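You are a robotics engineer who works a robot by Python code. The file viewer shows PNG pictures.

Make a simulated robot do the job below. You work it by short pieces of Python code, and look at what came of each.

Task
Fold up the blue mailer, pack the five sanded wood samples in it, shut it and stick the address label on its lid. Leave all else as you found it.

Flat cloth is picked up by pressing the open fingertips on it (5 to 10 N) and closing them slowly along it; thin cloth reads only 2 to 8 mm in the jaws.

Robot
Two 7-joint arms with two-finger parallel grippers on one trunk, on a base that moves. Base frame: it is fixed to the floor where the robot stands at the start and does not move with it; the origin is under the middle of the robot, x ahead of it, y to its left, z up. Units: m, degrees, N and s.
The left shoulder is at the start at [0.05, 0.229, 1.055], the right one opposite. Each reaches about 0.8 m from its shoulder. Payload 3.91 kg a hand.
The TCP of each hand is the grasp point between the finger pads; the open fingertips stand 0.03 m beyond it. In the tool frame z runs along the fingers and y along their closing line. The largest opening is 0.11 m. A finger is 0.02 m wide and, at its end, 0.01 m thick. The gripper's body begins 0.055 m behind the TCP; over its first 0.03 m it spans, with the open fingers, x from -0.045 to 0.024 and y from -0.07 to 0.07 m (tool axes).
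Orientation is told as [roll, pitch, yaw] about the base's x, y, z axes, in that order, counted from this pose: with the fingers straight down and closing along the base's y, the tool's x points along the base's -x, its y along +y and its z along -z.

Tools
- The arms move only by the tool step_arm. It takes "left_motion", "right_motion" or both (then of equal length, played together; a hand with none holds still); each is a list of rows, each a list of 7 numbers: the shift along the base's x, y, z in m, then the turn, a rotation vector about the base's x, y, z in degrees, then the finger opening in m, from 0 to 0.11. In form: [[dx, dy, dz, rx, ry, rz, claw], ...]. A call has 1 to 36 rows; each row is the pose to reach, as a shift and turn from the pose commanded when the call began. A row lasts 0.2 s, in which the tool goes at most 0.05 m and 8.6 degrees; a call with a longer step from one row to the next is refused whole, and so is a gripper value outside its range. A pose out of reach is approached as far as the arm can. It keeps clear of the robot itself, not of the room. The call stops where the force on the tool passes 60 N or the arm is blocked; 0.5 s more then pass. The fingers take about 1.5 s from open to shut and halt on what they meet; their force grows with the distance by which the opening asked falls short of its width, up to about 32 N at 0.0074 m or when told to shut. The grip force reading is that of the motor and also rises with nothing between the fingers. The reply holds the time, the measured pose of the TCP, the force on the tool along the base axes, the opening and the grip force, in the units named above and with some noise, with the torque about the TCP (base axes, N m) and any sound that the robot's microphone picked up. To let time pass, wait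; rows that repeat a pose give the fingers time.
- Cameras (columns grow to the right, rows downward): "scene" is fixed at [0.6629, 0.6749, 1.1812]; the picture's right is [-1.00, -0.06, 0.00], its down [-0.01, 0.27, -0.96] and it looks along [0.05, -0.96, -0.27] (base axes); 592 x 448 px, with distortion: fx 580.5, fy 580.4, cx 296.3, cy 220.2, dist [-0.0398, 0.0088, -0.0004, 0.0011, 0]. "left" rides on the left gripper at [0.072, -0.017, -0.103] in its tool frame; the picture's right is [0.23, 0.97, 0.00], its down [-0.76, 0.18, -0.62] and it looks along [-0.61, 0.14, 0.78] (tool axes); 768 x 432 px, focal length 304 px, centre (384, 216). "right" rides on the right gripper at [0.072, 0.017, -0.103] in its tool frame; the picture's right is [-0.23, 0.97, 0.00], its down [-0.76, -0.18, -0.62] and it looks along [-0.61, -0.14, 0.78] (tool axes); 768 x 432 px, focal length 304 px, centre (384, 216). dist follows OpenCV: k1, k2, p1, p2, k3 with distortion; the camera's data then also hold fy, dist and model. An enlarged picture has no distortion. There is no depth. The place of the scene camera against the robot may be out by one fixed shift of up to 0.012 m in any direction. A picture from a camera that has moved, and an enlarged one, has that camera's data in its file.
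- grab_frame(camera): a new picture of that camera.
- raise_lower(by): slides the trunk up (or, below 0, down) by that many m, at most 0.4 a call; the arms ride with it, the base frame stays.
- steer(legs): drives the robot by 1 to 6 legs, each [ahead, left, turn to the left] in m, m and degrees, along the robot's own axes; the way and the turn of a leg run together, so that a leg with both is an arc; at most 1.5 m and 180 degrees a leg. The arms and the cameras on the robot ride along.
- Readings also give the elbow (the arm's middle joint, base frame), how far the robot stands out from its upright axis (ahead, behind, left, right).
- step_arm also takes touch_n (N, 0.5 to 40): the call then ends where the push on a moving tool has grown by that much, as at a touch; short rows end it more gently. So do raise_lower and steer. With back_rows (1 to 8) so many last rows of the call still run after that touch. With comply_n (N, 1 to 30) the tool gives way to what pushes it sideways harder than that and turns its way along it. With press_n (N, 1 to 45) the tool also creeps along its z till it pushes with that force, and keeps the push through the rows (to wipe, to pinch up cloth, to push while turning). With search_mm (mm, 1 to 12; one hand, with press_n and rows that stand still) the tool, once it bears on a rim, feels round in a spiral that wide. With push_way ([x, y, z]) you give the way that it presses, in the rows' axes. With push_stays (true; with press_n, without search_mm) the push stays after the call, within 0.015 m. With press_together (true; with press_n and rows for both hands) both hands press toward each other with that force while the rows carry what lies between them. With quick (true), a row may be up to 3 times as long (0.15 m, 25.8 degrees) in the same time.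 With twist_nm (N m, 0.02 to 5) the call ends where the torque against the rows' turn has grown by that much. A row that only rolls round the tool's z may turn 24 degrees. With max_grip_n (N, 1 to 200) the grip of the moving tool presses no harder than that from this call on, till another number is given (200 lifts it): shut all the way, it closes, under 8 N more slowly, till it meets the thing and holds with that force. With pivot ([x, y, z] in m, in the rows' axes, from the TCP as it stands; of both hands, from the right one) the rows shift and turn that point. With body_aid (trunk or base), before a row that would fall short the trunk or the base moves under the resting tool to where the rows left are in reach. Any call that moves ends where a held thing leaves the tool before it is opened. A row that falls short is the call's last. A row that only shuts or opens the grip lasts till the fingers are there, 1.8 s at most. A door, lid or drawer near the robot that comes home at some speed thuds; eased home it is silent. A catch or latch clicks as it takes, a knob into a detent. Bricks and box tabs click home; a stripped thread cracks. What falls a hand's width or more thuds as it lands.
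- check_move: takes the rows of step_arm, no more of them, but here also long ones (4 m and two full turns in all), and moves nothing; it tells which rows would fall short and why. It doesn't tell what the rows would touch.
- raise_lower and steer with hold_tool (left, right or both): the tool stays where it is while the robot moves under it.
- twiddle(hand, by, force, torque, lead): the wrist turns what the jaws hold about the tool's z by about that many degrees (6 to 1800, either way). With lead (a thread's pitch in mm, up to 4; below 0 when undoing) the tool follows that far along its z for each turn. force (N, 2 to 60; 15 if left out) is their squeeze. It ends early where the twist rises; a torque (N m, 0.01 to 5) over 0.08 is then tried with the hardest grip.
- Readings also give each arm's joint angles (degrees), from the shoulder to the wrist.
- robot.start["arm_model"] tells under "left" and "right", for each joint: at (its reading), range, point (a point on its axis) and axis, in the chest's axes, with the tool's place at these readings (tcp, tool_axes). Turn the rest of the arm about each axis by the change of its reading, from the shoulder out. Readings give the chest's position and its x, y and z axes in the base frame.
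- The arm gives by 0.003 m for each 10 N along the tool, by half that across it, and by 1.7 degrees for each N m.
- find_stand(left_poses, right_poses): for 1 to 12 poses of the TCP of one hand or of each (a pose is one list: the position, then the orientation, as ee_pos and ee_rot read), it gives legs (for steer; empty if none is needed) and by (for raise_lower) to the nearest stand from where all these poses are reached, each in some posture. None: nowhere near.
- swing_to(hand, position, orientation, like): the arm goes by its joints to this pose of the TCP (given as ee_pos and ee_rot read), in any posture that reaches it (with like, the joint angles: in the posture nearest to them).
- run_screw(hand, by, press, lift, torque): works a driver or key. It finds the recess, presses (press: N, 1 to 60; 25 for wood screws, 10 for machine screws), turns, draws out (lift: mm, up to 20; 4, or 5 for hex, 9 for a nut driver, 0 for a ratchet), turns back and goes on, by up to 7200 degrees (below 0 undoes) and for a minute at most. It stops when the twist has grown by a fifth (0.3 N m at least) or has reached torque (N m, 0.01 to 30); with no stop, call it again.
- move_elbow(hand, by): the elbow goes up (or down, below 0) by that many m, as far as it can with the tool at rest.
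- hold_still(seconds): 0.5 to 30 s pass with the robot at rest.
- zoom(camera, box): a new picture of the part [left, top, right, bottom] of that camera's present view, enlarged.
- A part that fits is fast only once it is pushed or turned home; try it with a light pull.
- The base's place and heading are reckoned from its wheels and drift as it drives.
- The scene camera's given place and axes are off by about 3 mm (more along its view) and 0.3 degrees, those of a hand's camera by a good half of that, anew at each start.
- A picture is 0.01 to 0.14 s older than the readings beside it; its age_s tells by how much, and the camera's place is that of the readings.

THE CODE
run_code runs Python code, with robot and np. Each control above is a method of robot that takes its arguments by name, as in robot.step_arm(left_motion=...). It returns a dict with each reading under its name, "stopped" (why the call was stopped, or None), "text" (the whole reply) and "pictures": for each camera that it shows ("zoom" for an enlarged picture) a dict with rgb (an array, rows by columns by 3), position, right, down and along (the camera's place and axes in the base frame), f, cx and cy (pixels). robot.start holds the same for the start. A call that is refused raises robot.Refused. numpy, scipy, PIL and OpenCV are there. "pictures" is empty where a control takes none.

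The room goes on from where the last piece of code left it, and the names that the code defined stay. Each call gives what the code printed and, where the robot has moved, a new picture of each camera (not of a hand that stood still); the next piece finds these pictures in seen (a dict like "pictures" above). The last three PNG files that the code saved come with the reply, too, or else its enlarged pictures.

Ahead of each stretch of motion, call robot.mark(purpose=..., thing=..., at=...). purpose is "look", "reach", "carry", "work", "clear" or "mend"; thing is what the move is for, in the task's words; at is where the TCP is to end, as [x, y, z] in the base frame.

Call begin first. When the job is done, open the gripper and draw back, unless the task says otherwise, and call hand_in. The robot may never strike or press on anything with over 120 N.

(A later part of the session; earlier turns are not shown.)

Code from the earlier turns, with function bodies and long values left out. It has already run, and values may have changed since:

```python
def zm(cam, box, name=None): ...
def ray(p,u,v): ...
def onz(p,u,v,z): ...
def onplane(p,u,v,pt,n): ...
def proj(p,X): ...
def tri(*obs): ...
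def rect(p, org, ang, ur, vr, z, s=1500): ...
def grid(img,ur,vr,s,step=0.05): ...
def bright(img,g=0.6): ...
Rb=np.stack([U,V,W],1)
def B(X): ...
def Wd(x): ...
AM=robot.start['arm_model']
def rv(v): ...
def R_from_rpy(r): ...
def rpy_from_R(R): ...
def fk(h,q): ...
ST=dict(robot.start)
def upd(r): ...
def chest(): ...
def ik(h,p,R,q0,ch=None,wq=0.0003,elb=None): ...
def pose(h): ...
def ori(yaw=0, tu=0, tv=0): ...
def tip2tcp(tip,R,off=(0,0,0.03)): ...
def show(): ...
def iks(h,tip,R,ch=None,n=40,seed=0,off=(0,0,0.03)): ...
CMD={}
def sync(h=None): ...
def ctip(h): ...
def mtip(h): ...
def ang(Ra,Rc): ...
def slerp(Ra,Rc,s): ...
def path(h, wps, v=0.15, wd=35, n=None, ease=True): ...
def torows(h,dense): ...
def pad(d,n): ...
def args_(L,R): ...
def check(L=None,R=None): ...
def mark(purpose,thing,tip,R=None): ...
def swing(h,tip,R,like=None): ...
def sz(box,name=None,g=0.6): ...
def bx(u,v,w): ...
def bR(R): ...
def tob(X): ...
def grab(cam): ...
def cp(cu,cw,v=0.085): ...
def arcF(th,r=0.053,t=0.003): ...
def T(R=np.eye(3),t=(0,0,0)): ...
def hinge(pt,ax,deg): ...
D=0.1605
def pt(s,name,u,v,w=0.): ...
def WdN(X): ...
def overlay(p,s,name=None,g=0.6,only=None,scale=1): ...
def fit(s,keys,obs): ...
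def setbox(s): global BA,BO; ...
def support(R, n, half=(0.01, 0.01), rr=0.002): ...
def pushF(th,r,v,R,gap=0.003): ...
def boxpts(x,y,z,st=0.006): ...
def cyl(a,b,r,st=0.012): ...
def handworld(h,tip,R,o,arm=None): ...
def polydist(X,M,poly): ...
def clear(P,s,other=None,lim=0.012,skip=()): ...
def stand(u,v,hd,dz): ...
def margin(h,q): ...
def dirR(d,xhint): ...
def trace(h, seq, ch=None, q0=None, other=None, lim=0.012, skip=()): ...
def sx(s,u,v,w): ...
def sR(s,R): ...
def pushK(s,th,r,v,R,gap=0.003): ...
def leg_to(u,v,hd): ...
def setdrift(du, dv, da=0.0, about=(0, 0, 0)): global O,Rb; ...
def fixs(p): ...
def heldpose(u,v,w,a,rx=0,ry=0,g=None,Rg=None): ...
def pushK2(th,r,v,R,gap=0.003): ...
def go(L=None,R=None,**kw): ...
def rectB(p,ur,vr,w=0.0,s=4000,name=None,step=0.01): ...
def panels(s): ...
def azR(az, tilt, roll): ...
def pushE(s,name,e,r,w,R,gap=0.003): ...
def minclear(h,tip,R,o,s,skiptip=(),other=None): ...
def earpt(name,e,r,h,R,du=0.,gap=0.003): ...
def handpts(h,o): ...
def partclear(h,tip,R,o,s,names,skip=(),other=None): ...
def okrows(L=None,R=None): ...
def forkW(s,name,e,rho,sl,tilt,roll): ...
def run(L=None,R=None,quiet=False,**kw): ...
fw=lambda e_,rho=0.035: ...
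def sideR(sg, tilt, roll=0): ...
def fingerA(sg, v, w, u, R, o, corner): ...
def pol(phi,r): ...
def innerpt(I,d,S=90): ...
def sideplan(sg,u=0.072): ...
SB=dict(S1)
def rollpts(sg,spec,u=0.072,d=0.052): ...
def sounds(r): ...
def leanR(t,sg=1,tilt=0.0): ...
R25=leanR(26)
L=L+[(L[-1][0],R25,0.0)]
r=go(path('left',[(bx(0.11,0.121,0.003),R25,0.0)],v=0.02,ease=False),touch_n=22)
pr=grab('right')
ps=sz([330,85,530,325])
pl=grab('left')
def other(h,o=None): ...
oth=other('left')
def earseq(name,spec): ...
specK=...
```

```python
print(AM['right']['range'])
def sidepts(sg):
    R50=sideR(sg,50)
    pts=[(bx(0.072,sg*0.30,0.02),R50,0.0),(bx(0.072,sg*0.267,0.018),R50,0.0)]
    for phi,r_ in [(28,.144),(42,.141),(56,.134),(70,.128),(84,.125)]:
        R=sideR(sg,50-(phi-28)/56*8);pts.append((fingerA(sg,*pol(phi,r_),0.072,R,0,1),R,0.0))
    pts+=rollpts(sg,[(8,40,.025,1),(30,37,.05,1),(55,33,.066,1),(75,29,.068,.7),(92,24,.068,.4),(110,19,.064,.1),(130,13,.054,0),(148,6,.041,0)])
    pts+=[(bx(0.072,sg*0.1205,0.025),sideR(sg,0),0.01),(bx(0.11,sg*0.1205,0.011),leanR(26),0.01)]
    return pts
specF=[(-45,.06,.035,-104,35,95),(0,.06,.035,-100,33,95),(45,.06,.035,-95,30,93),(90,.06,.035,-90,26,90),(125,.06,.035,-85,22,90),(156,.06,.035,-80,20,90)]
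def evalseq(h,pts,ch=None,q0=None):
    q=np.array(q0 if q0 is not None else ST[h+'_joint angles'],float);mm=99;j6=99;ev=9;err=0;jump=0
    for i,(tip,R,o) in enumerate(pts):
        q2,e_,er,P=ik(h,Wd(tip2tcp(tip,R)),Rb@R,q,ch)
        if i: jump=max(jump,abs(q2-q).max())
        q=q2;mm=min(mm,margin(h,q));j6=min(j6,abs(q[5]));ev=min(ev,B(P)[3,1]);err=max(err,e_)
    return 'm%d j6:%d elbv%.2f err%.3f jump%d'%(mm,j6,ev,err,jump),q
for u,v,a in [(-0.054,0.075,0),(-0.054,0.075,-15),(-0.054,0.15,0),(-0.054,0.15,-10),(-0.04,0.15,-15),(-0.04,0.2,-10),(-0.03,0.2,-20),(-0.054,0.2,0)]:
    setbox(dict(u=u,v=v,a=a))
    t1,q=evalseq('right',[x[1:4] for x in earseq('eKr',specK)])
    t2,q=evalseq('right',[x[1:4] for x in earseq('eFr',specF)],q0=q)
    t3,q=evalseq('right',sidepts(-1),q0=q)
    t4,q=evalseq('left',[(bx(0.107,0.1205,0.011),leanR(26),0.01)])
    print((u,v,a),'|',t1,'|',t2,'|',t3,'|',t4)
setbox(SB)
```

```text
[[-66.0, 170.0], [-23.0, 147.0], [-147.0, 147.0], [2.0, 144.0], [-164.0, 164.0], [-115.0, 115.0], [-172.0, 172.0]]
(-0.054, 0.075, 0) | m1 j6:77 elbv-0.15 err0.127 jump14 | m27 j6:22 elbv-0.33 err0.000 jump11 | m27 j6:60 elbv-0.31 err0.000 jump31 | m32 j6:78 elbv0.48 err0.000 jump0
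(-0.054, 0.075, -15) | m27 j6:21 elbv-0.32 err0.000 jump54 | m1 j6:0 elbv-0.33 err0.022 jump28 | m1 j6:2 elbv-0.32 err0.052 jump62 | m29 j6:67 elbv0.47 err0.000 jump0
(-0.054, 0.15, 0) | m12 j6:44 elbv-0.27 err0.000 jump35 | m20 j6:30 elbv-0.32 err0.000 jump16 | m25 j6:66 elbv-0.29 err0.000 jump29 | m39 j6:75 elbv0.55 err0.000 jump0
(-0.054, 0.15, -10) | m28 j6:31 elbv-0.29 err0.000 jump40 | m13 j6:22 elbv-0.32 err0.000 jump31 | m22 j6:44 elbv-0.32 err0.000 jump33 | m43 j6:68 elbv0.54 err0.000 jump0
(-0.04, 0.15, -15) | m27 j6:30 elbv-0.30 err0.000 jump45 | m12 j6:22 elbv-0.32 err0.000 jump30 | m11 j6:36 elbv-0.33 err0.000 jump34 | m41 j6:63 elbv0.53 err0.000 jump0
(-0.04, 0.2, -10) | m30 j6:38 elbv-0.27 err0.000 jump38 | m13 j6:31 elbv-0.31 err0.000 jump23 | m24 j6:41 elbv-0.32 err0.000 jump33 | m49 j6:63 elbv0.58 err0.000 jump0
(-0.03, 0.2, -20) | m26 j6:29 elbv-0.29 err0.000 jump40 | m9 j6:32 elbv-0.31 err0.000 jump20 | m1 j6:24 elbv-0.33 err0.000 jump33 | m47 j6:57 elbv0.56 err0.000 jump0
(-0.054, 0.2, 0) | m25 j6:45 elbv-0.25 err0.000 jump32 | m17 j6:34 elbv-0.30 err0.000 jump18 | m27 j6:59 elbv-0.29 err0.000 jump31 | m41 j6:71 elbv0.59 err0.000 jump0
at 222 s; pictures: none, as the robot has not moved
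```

```python
setbox(SB)
Rm=rv([0,0,SB['a']]);gp=Rm.T@(ctip('left')-np.array([SB['u'],SB['v'],0]));RgL=Rm.T@CMD['left'][1];print(gp)
def hp(u,v,w=0,a=0,rx=0): return heldpose(u,v,w,a,rx,0,gp,RgL)
S2=dict(SB,u=-0.052,v=0.19,a=0)
R0=CMD['right'][1];t0=ctip('right')
A=path('right',[(t0+[0,0,0.003],R0,0.022),(t0+[0,0,0.062],R0,0.022)],v=0.2)
setbox(S2)
sq=earseq('eKr',specK);tS,RS=sq[0][1],sq[0][2];print(tS)
sv=CMD['right'];CMD['right']=[tip2tcp(A[-1][0],R0),R0,0.022]
Rmid=slerp(R0,RS,0.5)
Bp=path('right',[(np.array([-0.02,-0.03,0.125]),slerp(R0,RS,0.2),0.0),(np.array([0.07,-0.07,0.10]),slerp(R0,RS,0.65),0.0),(tS+[0.008,-0.06,0.035],RS,0.0)],v=0.2,wd=40)
CMD['right']=sv
Rr=A+Bp
Lp=path('left',[(*hp(-0.052,0.19,0.0005),0.0)],v=0.12)
Ll=[(ctip('left'),CMD['left'][1],0.0)]*len(A)+Lp
print(len(A),len(Bp),len(Lp),ang(R0,RS))
seq=[]
for i,(t,R,o) in enumerate(Rr):
    lt=pad(Ll,len(Rr))[i][0];s=dict(SB,u=lt[0]-gp[0],v=lt[1]-gp[1]);seq.append((str(i),t,R,o,s))
q=trace('right',seq[3:],lim=0.025)
S0=dict(SB);SB.update(S2)
trace('right',earseq('eKr',specK),q0=q,skip=('eKr',),lim=0.015);SB.update(S0)
print(okrows(Ll,Rr))
```

```text
[0.1068 0.1199 0.0111]
[0.1664 0.0399 0.03  ]
4 10 6 62.477766165452344
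3 q [ 58  58 -84 127  62 -82 -16] m16  elb [-0.16 -0.26  0.36] tip-F:20
4 q [ 58  62 -82 126  67 -80 -19] m18  elb [-0.17 -0.27  0.37] 
5 q [ 59  66 -79 121  77 -78 -25] m23  elb [-0.19 -0.29  0.39] 
6 q [ 59  67 -77 113  85 -76 -31] m30  elb [-0.19 -0.29  0.39] 
7 q [ 58  66 -75 104  92 -75 -35] m39  elb [-0.18 -0.29  0.39] 
8 q [ 58  64 -74  94  99 -76 -40] m39  elb [-0.18 -0.28  0.38] 
9 q [ 57  60 -72  83 105 -77 -44] m37  elb [-0.17 -0.27  0.37] 
10 q [ 57  54 -71  70 109 -79 -46] m35  elb [-0.14 -0.25  0.35] 
11 q [ 58  45 -70  56 112 -82 -49] m33  elb [-0.11 -0.21  0.34] 
12 q [ 60  35 -69  36 115 -86 -53] m29  elb [-0.08 -0.17  0.33] 
13 q [ 63  25 -69  16 115 -90 -60] m14  elb [-0.06 -0.12  0.33] 
e-50 q [ 58  23 -69  24 115 -82 -55] m21  elb [-0.07 -0.11  0.31] 
e-20 q [ 52  35 -68  45 116 -74 -45] m40  elb [-0.1  -0.17  0.3 ] 
e10 q [ 45  48 -67  67 116 -60 -31] m48  elb [-0.15 -0.23  0.31] 
e45 q [ 41  56 -70  86 109 -44 -13] m54  elb [-0.18 -0.26  0.32] 
e80 q [ 38  59 -72  99  86 -33  25] m44  elb [-0.2  -0.27  0.32] 
e110 q [ 27  54 -61 108  51 -39  67] m35  elb [-0.21 -0.25  0.28] 
e135 q [ 21  45 -55 110  34 -47  89] m33  elb [-0.22 -0.22  0.25] 
e156 q [ 21  40 -53 108  29 -51  94] m36  elb [-0.22 -0.2   0.23] 
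OK
at 222 s; pictures: scene
```

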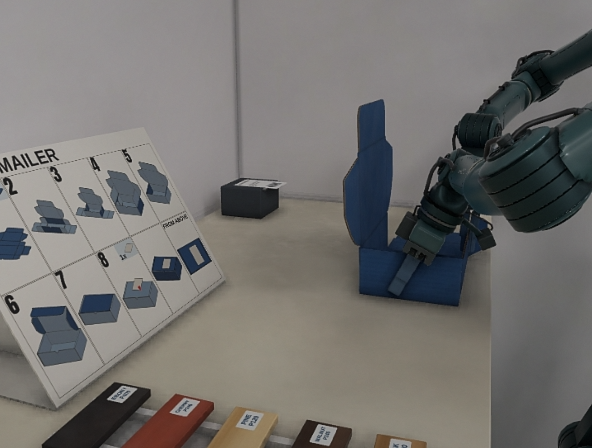

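```python
specK[0]=(-50,.06,.03,-82,45,150);specK[1]=(-20,.06,.03,-85,45,150);specK[2]=(10,.06,.03,-92,44,150)
setbox(S2);sq=earseq('eKr',specK);tS,RS=sq[0][1],sq[0][2]
A=[(t0,R0,0.022)]+[(t,R,0.022) for t,R,o in path('right',[(t0+[0,0,0.062],R0,0.022)],v=0.2)]
sv=CMD['right'];CMD['right']=[tip2tcp(A[-1][0],R0),R0,0.022]
Bp=path('right',[(np.array([-0.02,-0.03,0.125]),slerp(R0,RS,0.2),0.0),(np.array([0.07,-0.06,0.10]),slerp(R0,RS,0.65),0.0),(tS+[0.0,-0.05,0.025],RS,0.0)],v=0.2,wd=40)
CMD['right']=sv
Rr=A+Bp;Ll=[(ctip('left'),CMD['left'][1],0.0)]*len(A)+Lp
mark('reach','blue mailer: back right ear',Rr[-1][0],RS)
r=go(Ll,Rr,max_grip_n=200);show();SB.update(S2);setbox(SB)
pr=grab('right');overlay(pr,SB,'a.png',scale=2)
ps=sz([330,85,530,345]);overlay(ps,SB,'b.png',scale=2)
```

```text
left tip [0.0551 0.31   0.012 ] z [ 0.435  0.004 -0.9  ] x [-0.9   -0.005 -0.435] open 0.0091 gf 31.3 F [0.8 0.5 0.3] elbow [-0.144  0.585  0.282] q [51.1, 28.7, -90.3, 100.8, 26.5, -72.6, 79.6]
right tip [ 0.16   -0.0075  0.0541] z [-0.105  0.707 -0.7  ] x [-0.806 -0.473 -0.357] open 0.0002 gf 25.1 F [ 0.5 -0.5  0.3] elbow [-0.097 -0.174  0.316] q [55.7, 36.4, -68.4, 41.2, 118.7, -77.4, -46.0]
stopped None chest [-0.391  0.207  0.459] clock 225.1
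at 225 s; pictures: scene, right, left, a.png, b.png
```

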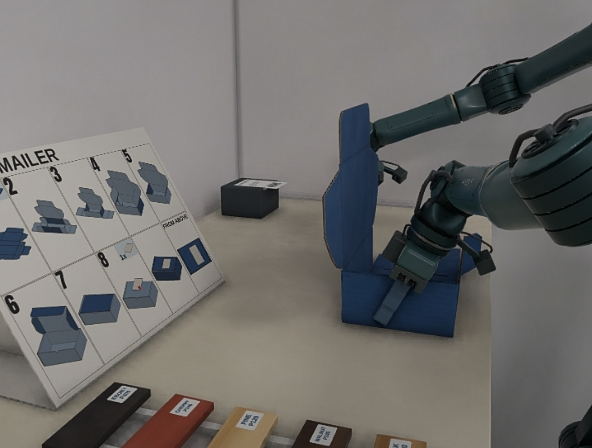

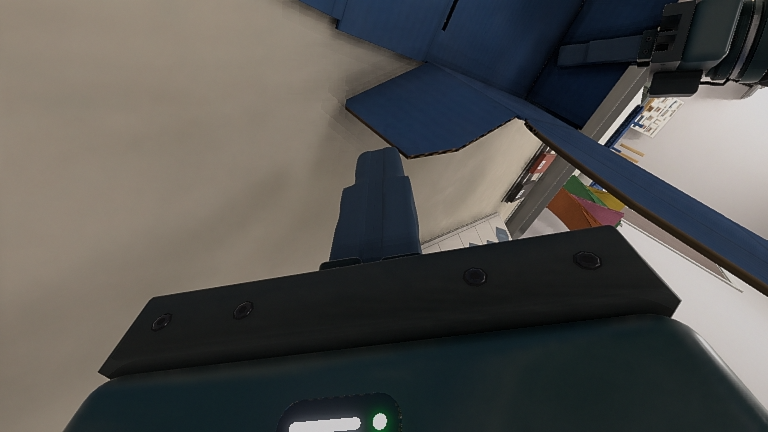

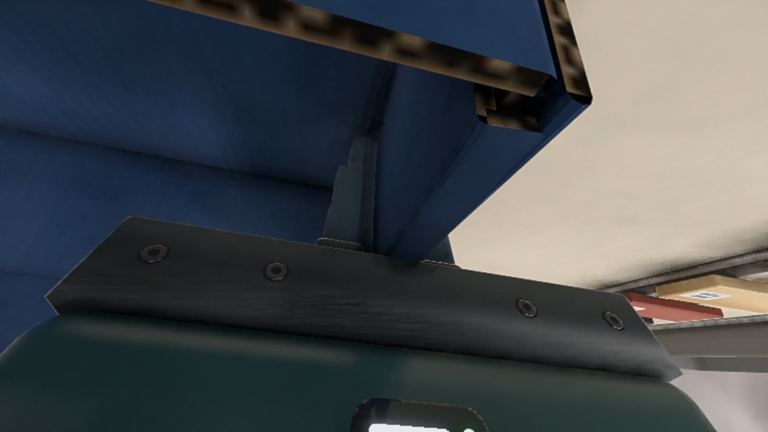

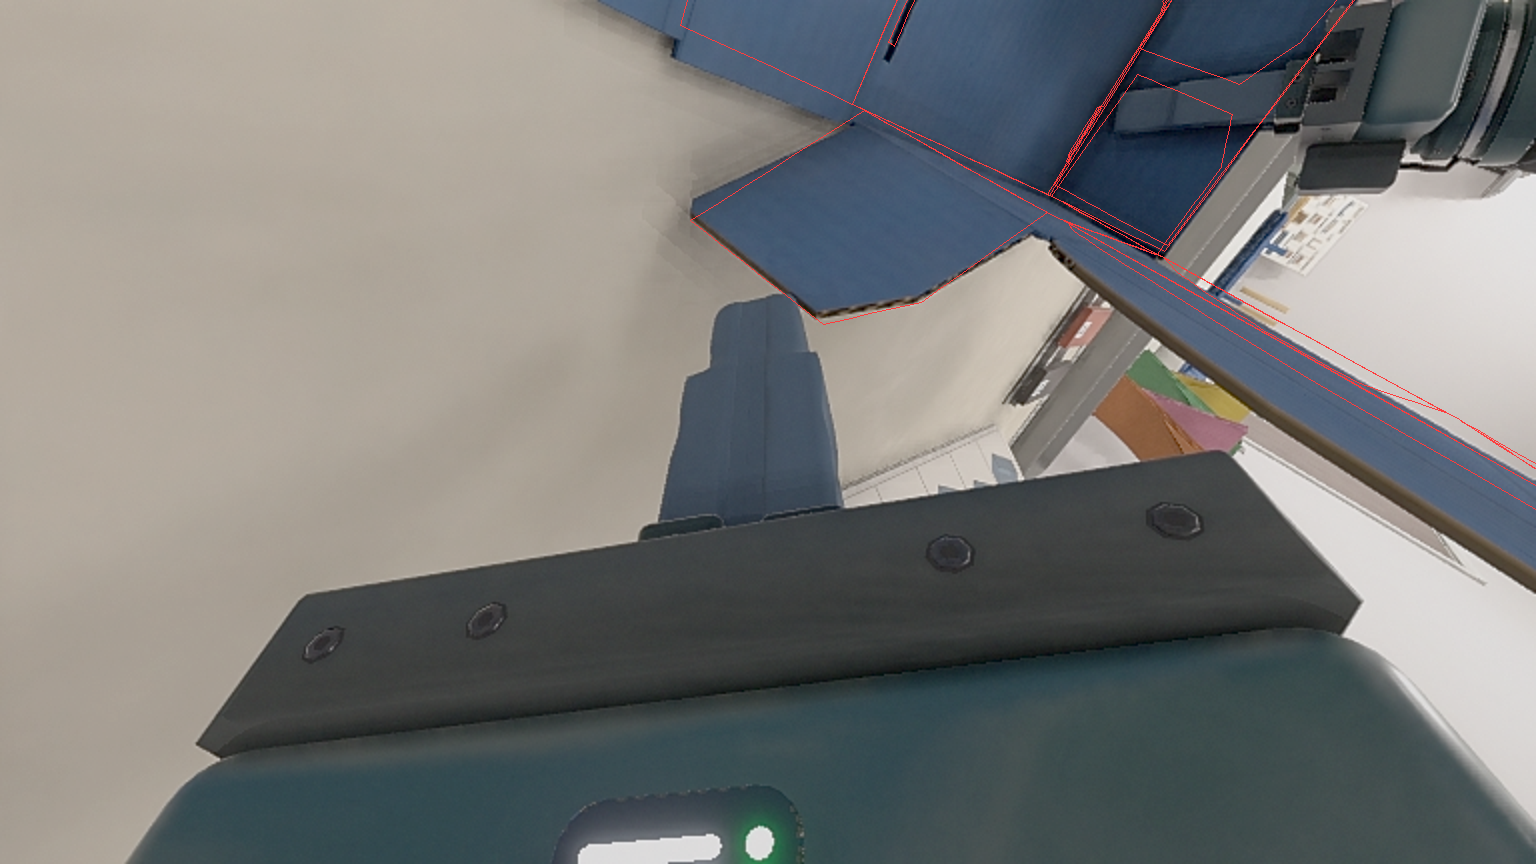

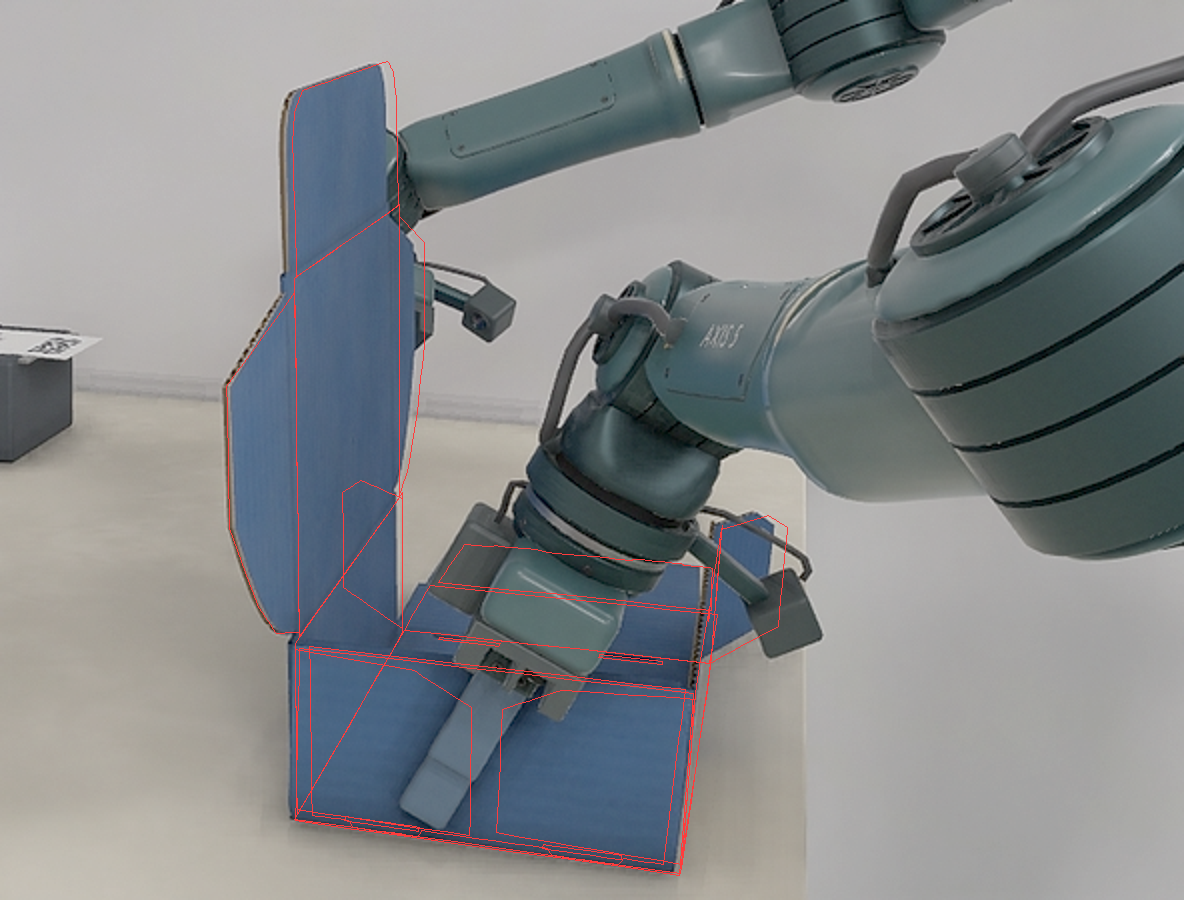

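```python
P=panels(SB)
for k in ['eKr','eFr','wr','K','F','Ld','Tk']:
    print(k,[(round(a,4),round(b,4)) for a,b in P[k][1]] if k in P else None)
print(list(P.keys()))
hv=lambda x,y:((x-0.5)/2,(y-0.5)/2)
eK=P['eKr'][1]
s=fit(SB,['u','v','a','eKr'],[(pr,('base',D,-0.1235),hv(853,123)),(pr,('Sr',D,-0.2025),hv(674,53)),(pr,('base',D-0.002,0.114),hv(1046,197)),(pr,('eKr',)+tuple(eK[1]),hv(693,208)),(pr,('eKr',)+tuple(eK[2]),hv(818,313))])
overlay(pr,s,'a.png',scale=2)
```

```text
eKr [(0.163, -0.119), (0.163, -0.195), (0.22, -0.195), (0.233, -0.171), (0.236, -0.119)]
eFr [(-0.002, -0.119), (-0.002, -0.195), (-0.058, -0.195), (-0.07, -0.171), (-0.074, -0.119)]
wr [(0.241, -0.111), (0.249, -0.136), (0.268, -0.156), (0.307, -0.181), (0.363, -0.181), (0.387, -0.111)]
K [(0.1605, 0.119), (0.239, 0.119), (0.239, -0.119), (0.1605, -0.119)]
F [(0, 0.119), (-0.0765, 0.119), (-0.0765, 0.011), (-0.066, 0), (-0.0765, -0.011), (-0.0765, -0.119), (0, -0.119)]
Ld [(0.239, 0.111), (0.393, 0.111), (0.393, -0.111), (0.239, -0.111)]
Tk [(0.393, 0.107), (0.447, 0.107), (0.46, 0.101), (0.466, 0.088), (0.466, -0.088), (0.46, -0.101), (0.447, -0.107), (0.393, -0.107)]
['base', 'F', 'K', 'Ld', 'Tk', 'eFl', 'eKl', 'wl', 'Sl', 'Il', 's1l', 's2l', 'eFr', 'eKr', 'wr', 'Sr', 'Ir', 's1r', 's2r']
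{'u': -0.0476, 'v': 0.1914, 'a': 0.361, 'eKr': -29.0571} res mm [-1.4 -0.5  1.9  0.3 -0.5 -0.4 -1.8  0.2  1.3  0.1]
at 225 s; pictures: a.png
```

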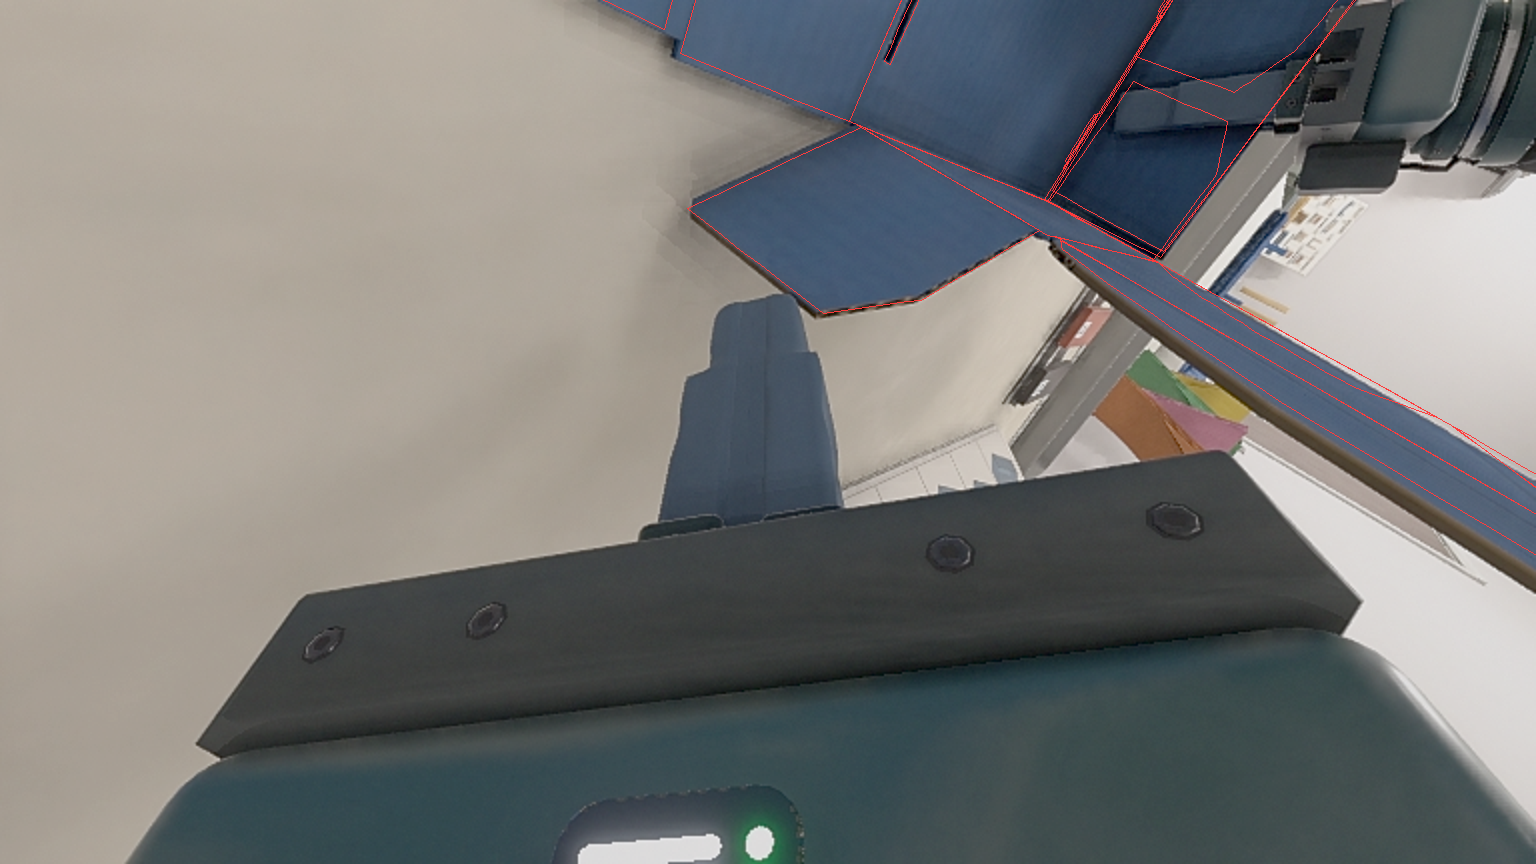

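```python
SB.update(u=-0.049,v=0.191,a=0.8,eKr=-30,wr=-8,eFr=-20);setbox(SB);oth=other('left')
specK=[(-50,.066,.032,-80,45,150),(-25,.06,.03,-83,45,150),(10,.058,.03,-92,44,150),(45,.058,.03,-100,42,150),(80,.058,.03,-112,40,155),(110,.058,.03,-125,38,160),(135,.058,.03,-135,38,165),(157,.058,.03,-140,38,165)]
sq=earseq('eKr',specK)
w1=np.array([0.176,0.0,0.042])
q=trace('right',[('w1',w1,sq[0][2],0,SB),sq[0]],other=oth,lim=0.015)
q=trace('right',sq[1:],q0=q,other=oth,skip=('eKr',),lim=0.02)
RK=path('right',[(w1,sq[0][2],0.0)]+[x[1:4] for x in sq],v=0.1,wd=35);print(len(RK),okrows(None,RK))
```

```text
w1 q [ 60  25 -69  20 118 -83 -56] m17  elb [-0.07 -0.12  0.32] tip-eKr:12
e-50 q [ 58  25 -70  28 117 -78 -50] m25  elb [-0.07 -0.12  0.31] tip-eKr:12 fing-eKr:8
e-25 q [ 54  34 -69  42 118 -73 -45] m40  elb [-0.1  -0.16  0.31] 
e10 q [ 47  47 -69  66 117 -58 -31] m46  elb [-0.15 -0.22  0.31] 
e45 q [ 44  55 -73  83 111 -45 -15] m53  elb [-0.17 -0.25  0.32] 
e80 q [ 42  58 -75  97  89 -32  23] m47  elb [-0.19 -0.26  0.33] 
e110 q [ 30  53 -64 106  53 -38  66] m37  elb [-0.21 -0.25  0.29] 
e135 q [ 23  46 -57 108  36 -46  89] m35  elb [-0.21 -0.22  0.25] 
e157 q [ 24  41 -56 106  30 -50  94] m37  elb [-0.21 -0.2   0.24] 
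18 OK
at 225 s; pictures: scene
```

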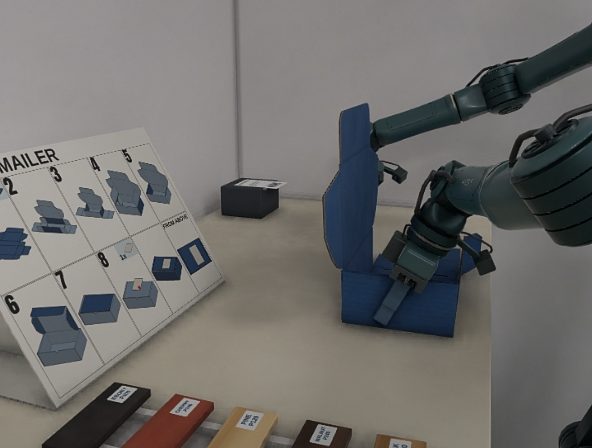

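```python
mark('work','blue mailer: back right ear',sq[-1][1],sq[-1][2])
Ll=[(ctip('left')+[0,0,-0.004],CMD['left'][1],0.0)]
r=go(Ll,RK);show()
pr=grab('right');overlay(pr,dict(SB,eKr=157),'a.png',scale=2)
```

```text
[sync right, off by [-0.0028  0.0007 -0.0014]]
left tip [0.0542 0.3103 0.012 ] z [ 0.43   0.005 -0.903] x [-0.903 -0.006 -0.431] open 0.0091 gf 31.2 F [0.8 1.  6.1] elbow [-0.143  0.583  0.282] q [51.0, 28.5, -90.1, 100.5, 26.8, -72.5, 79.2]
right tip [0.0739 0.126  0.0287] z [ 0.473  0.401 -0.785] x [-0.782  0.6   -0.165] open 0.0002 gf 25.6 F [-0.4  0.2  0. ] elbow [-0.185 -0.215  0.264] q [32.0, 44.4, -67.7, 106.6, 28.5, -45.6, 103.8]
stopped None chest [-0.391  0.207  0.459] clock 229.1
at 229 s; pictures: scene, right, a.png
```

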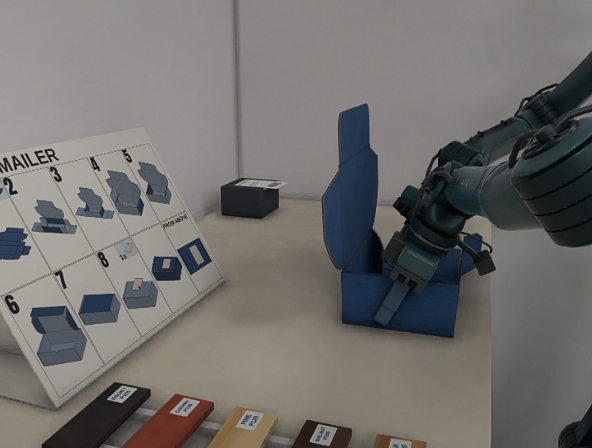

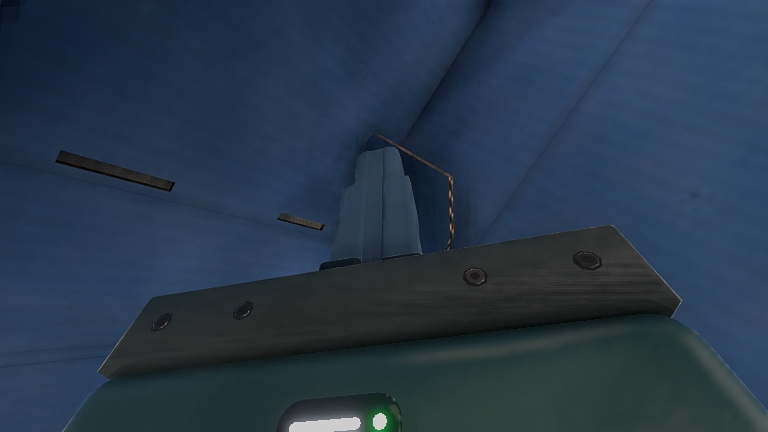

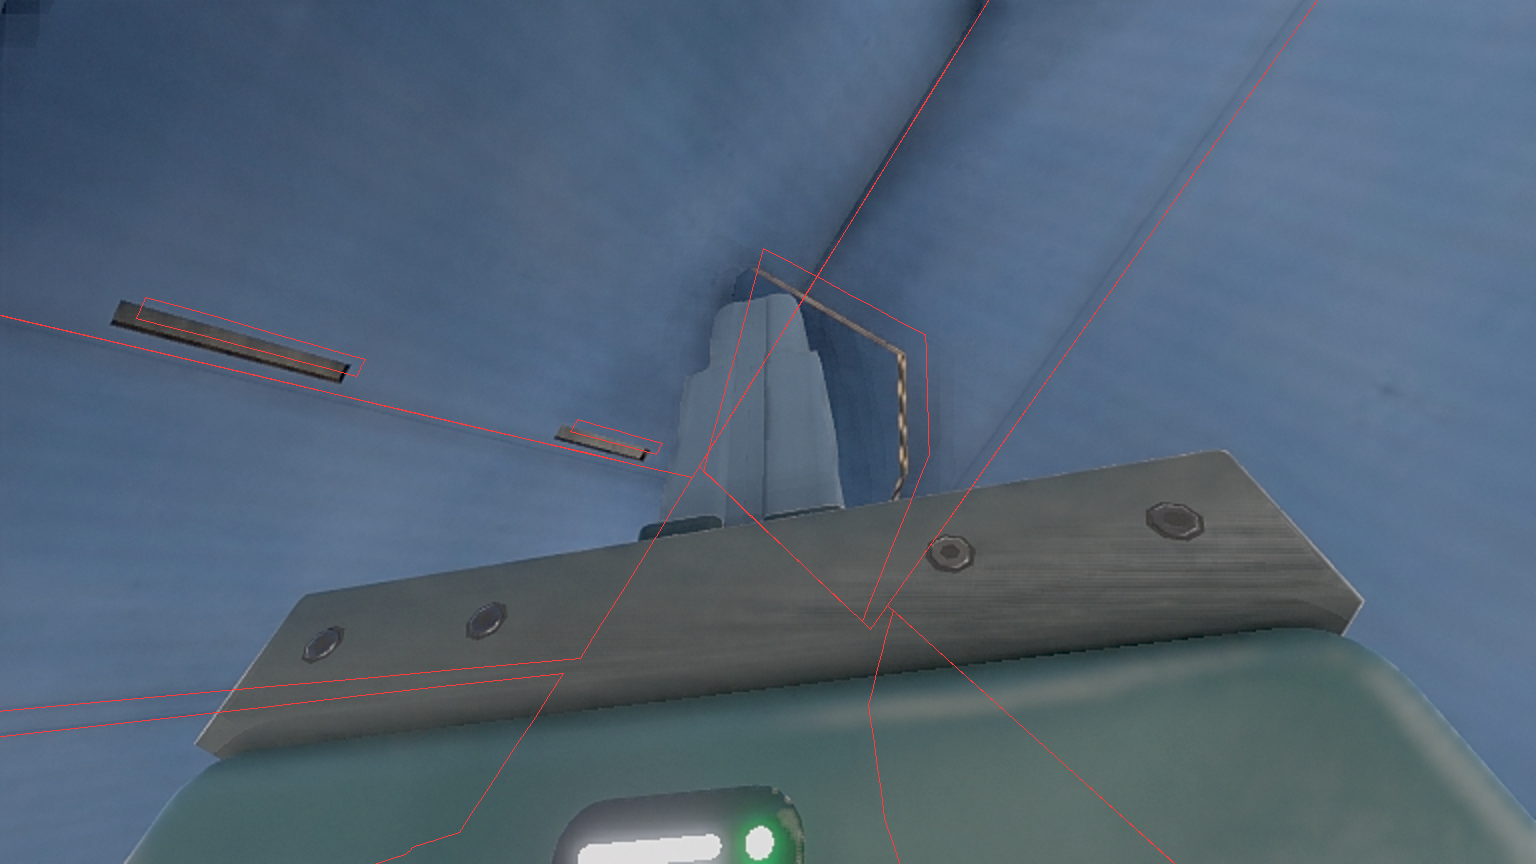

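```python
s=fit(dict(SB,eKr=150),['eKr'],[(pr,('eKr',)+tuple(eK[1]),hv(752,269)),(pr,('eKr',)+tuple(eK[2]),hv(903,353))])
t=ctip('right')+[0.0095,0.002,0];Rk=CMD['right'][1]
r=go(None,[(t,Rk,0.0)]);r=upd(robot.hold_still(seconds=2.5));show()
pr=grab('right');overlay(pr,dict(SB,eKr=160),'a.png',scale=2)
SB['eKr']=90
specF=[(-40,.062,.04,-115,32,100),(0,.06,.04,-110,30,100),(45,.058,.04,-105,28,100),(90,.056,.04,-100,24,100),(125,.056,.04,-92,20,100),(158,.056,.04,-88,18,100)]
sf=earseq('eFr',specF)
ex=[(bx(0.085,-0.10,0.05),azR(-135,38,160),0.0),(bx(0.06,-0.15,0.075),azR(-128,36,145),0.0),(bx(0.02,-0.215,0.07),azR(-120,34,120),0.0),(bx(-0.04,-0.21,0.05),sf[0][2],0.0)]
q=trace('right',[('x%d'%i,*e,SB) for i,e in enumerate(ex)]+sf[:1],other=oth,lim=0.015)
q=trace('right',sf[1:],q0=q,other=oth,skip=('eFr',),lim=0.015)
print(okrows(None,path('right',ex+[x[1:4] for x in sf],v=0.13)))
```

```text
{'eKr': 151.8365} res mm [-1.9 -6.1  1.1 -3.5]
left tip [0.0542 0.3103 0.012 ] z [ 0.43   0.005 -0.903] x [-0.903 -0.006 -0.431] open 0.0091 gf 32.0 F [-0.5  0.7  7.3] elbow [-0.143  0.583  0.282] q [51.0, 28.5, -90.1, 100.4, 26.8, -72.4, 79.2]
right tip [0.0854 0.1272 0.0293] z [ 0.475  0.403 -0.782] x [-0.784  0.597 -0.168] open 0.0002 gf 25.0 F [-0.8  0.4 -0.3] elbow [-0.176 -0.21   0.267] q [34.0, 43.5, -69.1, 104.6, 29.7, -44.8, 103.5]
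stopped None chest [-0.391  0.207  0.459] clock 232.2
x0 q [ 34  56 -72 116  34 -41  96] m28  elb [-0.2  -0.26  0.3 ] tip-eKr:2 fing-eKr:8
x1 q [ 40  68 -77 121  50 -35  66] m23  elb [-0.22 -0.29  0.36] 
x2 q [ 40  81 -81 121  73 -27  11] m23  elb [-0.26 -0.32  0.41] 
x3 q [ 36  83 -86 126  61 -24  -6] m18  elb [-0.28 -0.32  0.42] 
e-40 q [ 31  74 -82 128  42 -32  13] m15  elb [-0.26 -0.31  0.37] fing-eFr:14
e0 q [ 37  75 -82 122  64 -33  -9] m22  elb [-0.25 -0.31  0.38] 
e45 q [ 43  67 -81 114  72 -42 -19] m29  elb [-0.21 -0.29  0.36] 
e90 q [ 49  57 -81 107  73 -51 -20] m36  elb [-0.17 -0.26  0.34] tip-eKr:13
e125 q [ 52  50 -83 107  70 -58 -20] m37  elb [-0.14 -0.23  0.33] 
e158 q [ 53  47 -85 110  66 -62 -17] m34  elb [-0.13 -0.22  0.32] 
OK
at 232 s; pictures: scene, right, a.png
```

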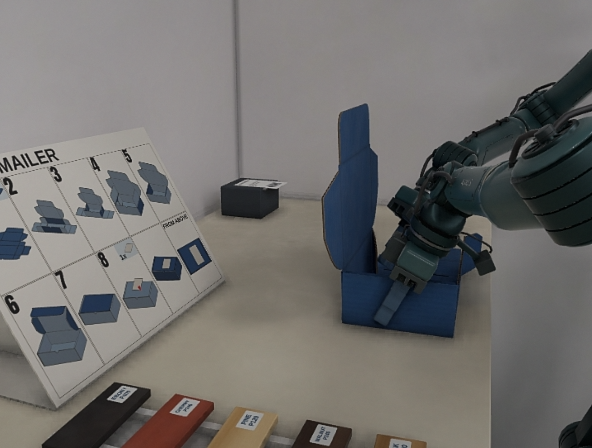

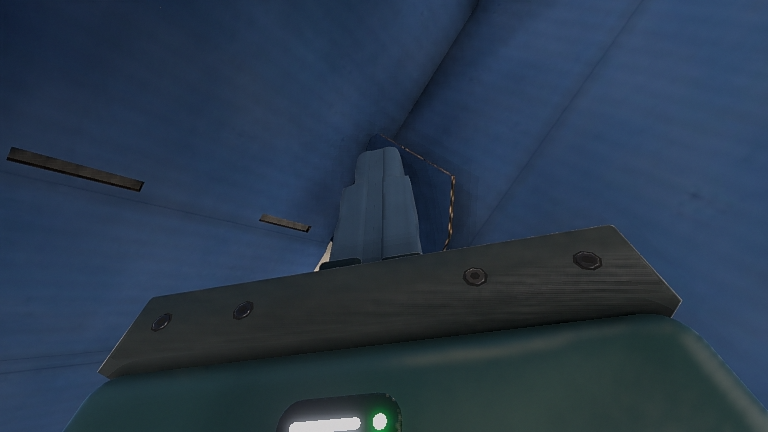

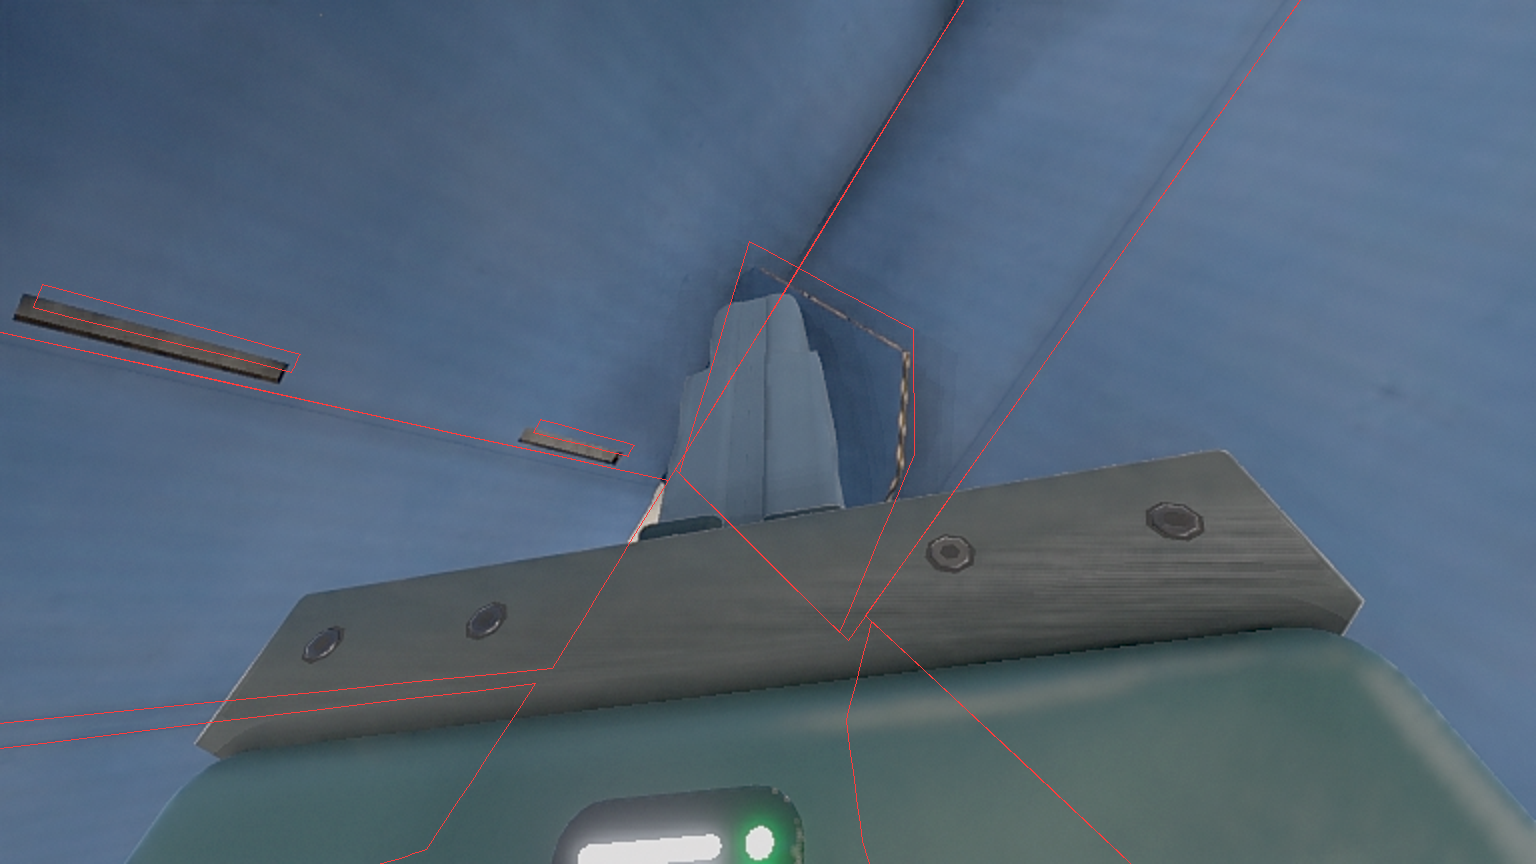

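```python
SB.update(v=0.189);setbox(SB)
specF=[(-38,.062,.04,-105,28,100),(0,.06,.04,-103,27,100),(45,.058,.04,-100,26,100),(90,.056,.04,-97,24,100),(125,.056,.04,-92,20,100),(158,.056,.04,-88,18,100)]
sf=earseq('eFr',specF)
ex=[(bx(0.09,-0.095,0.045),azR(-135,38,160),0.0),(bx(0.06,-0.15,0.065),azR(-126,35,145),0.0),(bx(0.02,-0.215,0.065),azR(-115,31,120),0.0),(bx(-0.04,-0.212,0.052),sf[0][2],0.0)]
mark('reach','blue mailer: front right ear',ex[-1][0],ex[-1][1])
r=go(None,path('right',ex,v=0.16,wd=40));show()
pr=grab('right');overlay(pr,SB,'a.png',scale=2)
```

```text
left tip [0.0542 0.3103 0.012 ] z [ 0.43   0.005 -0.903] x [-0.903 -0.006 -0.431] open 0.0091 gf 31.8 F [-0.7  1.8  6.6] elbow [-0.143  0.583  0.282] q [51.0, 28.5, -90.1, 100.4, 26.8, -72.4, 79.2]
right tip [-0.0852 -0.0236  0.052 ] z [ 0.111  0.451 -0.885] x [-0.383 -0.803 -0.457] open 0.0002 gf 25.1 F [-0.6 -0.1 -0.7] elbow [-0.264 -0.322  0.412] q [44.0, 82.1, -89.3, 124.3, 73.2, -33.3, -22.7]
stopped None chest [-0.391  0.207  0.459] clock 235.3
at 235 s; pictures: scene, right, a.png
```

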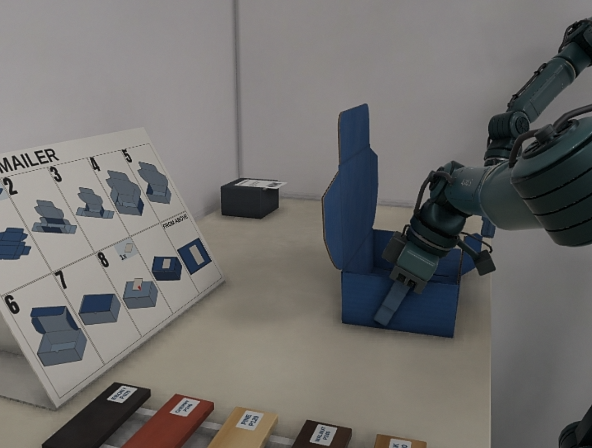

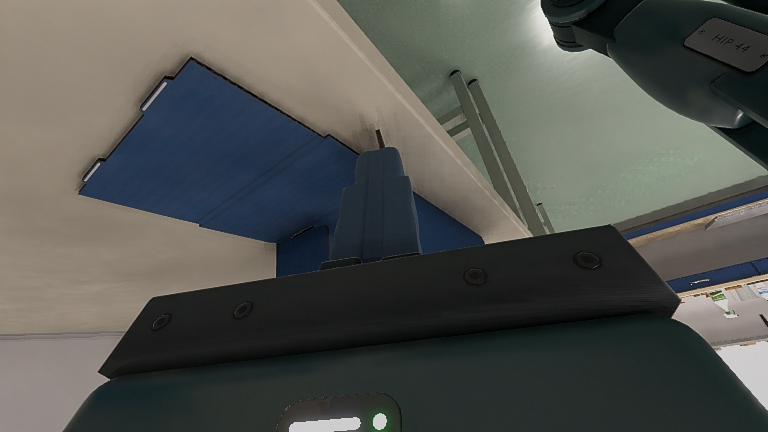

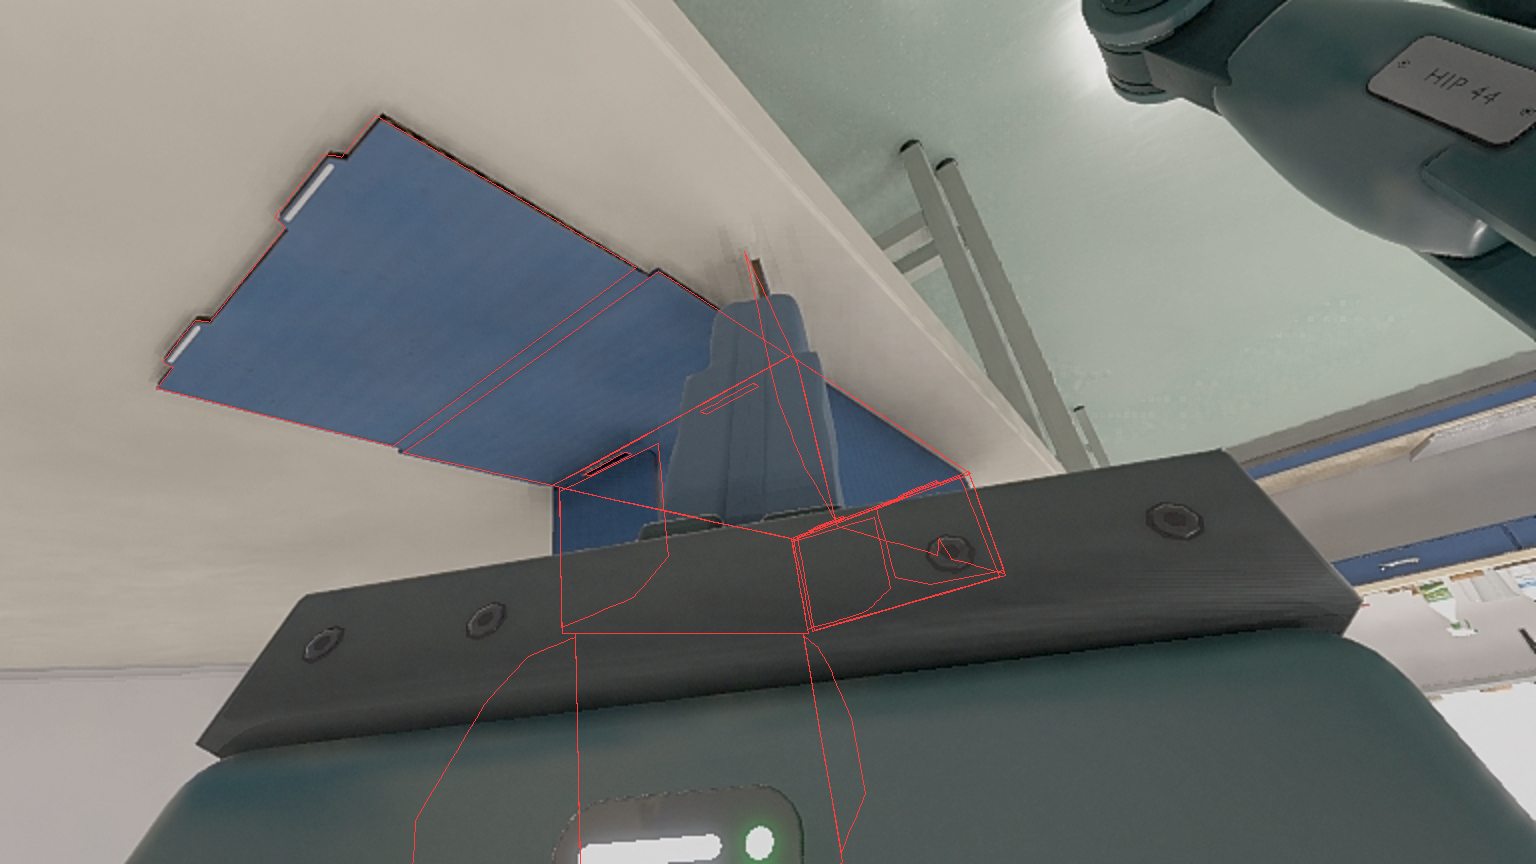

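```python
SB.update(eFr=-22,eKr=91)
specF=[(-44,.066,.04,-105,28,100),(-22,.06,.038,-104,28,100),(5,.058,.038,-103,27,100),(45,.057,.038,-100,26,100),(90,.055,.038,-97,24,100),(125,.056,.038,-92,20,100),(160,.058,.038,-88,18,100)]
sf=earseq('eFr',specF);w1=bx(-0.058,-0.19,0.045)
q=trace('right',[('w1',w1,sf[0][2],0,SB)]+sf[:1],other=oth,lim=0.015)
q=trace('right',sf[1:],q0=q,other=oth,skip=('eFr',),lim=0.015)
mark('work','blue mailer: front right ear',sf[-1][1],sf[-1][2])
r=go(None,path('right',[(w1,sf[0][2],0.0)]+[x[1:4] for x in sf],v=0.11));show()
pr=grab('right');overlay(pr,dict(SB,eFr=160),'a.png',scale=2)
```

```text
w1 q [ 41  80 -90 127  62 -32 -12] m16  elb [-0.26 -0.32  0.4 ] tip-eFr:14
e-44 q [ 40  73 -88 128  53 -37  -2] m16  elb [-0.24 -0.3   0.38] 
e-22 q [ 42  74 -88 124  63 -35 -12] m20  elb [-0.24 -0.31  0.38] 
e5 q [ 45  72 -87 119  70 -38 -19] m24  elb [-0.23 -0.3   0.38] 
e45 q [ 49  66 -86 113  76 -44 -24] m31  elb [-0.2  -0.29  0.37] 
e90 q [ 53  57 -86 106  76 -50 -24] m37  elb [-0.16 -0.26  0.35] tip-eKr:14
e125 q [ 55  50 -87 106  71 -56 -20] m37  elb [-0.14 -0.23  0.34] 
e160 q [ 56  47 -89 110  67 -59 -16] m34  elb [-0.13 -0.22  0.33] 
left tip [0.0541 0.3098 0.012 ] z [ 0.431  0.    -0.903] x [-0.903 -0.    -0.431] open 0.0091 gf 32.0 F [-1.3  0.8  9.5] elbow [-0.144  0.583  0.283] q [51.0, 28.6, -90.1, 100.6, 26.9, -72.3, 79.0]
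right tip [-0.0161  0.116   0.0382] z [-0.015  0.303 -0.953] x [-0.128 -0.946 -0.299] open 0.0002 gf 24.6 F [ 1.2  0.1 -0.5] elbow [-0.118 -0.216  0.337] q [59.1, 46.4, -93.2, 109.7, 68.0, -57.7, -14.4]
stopped None chest [-0.391  0.207  0.458] clock 238.7
at 239 s; pictures: scene, right, a.png
```

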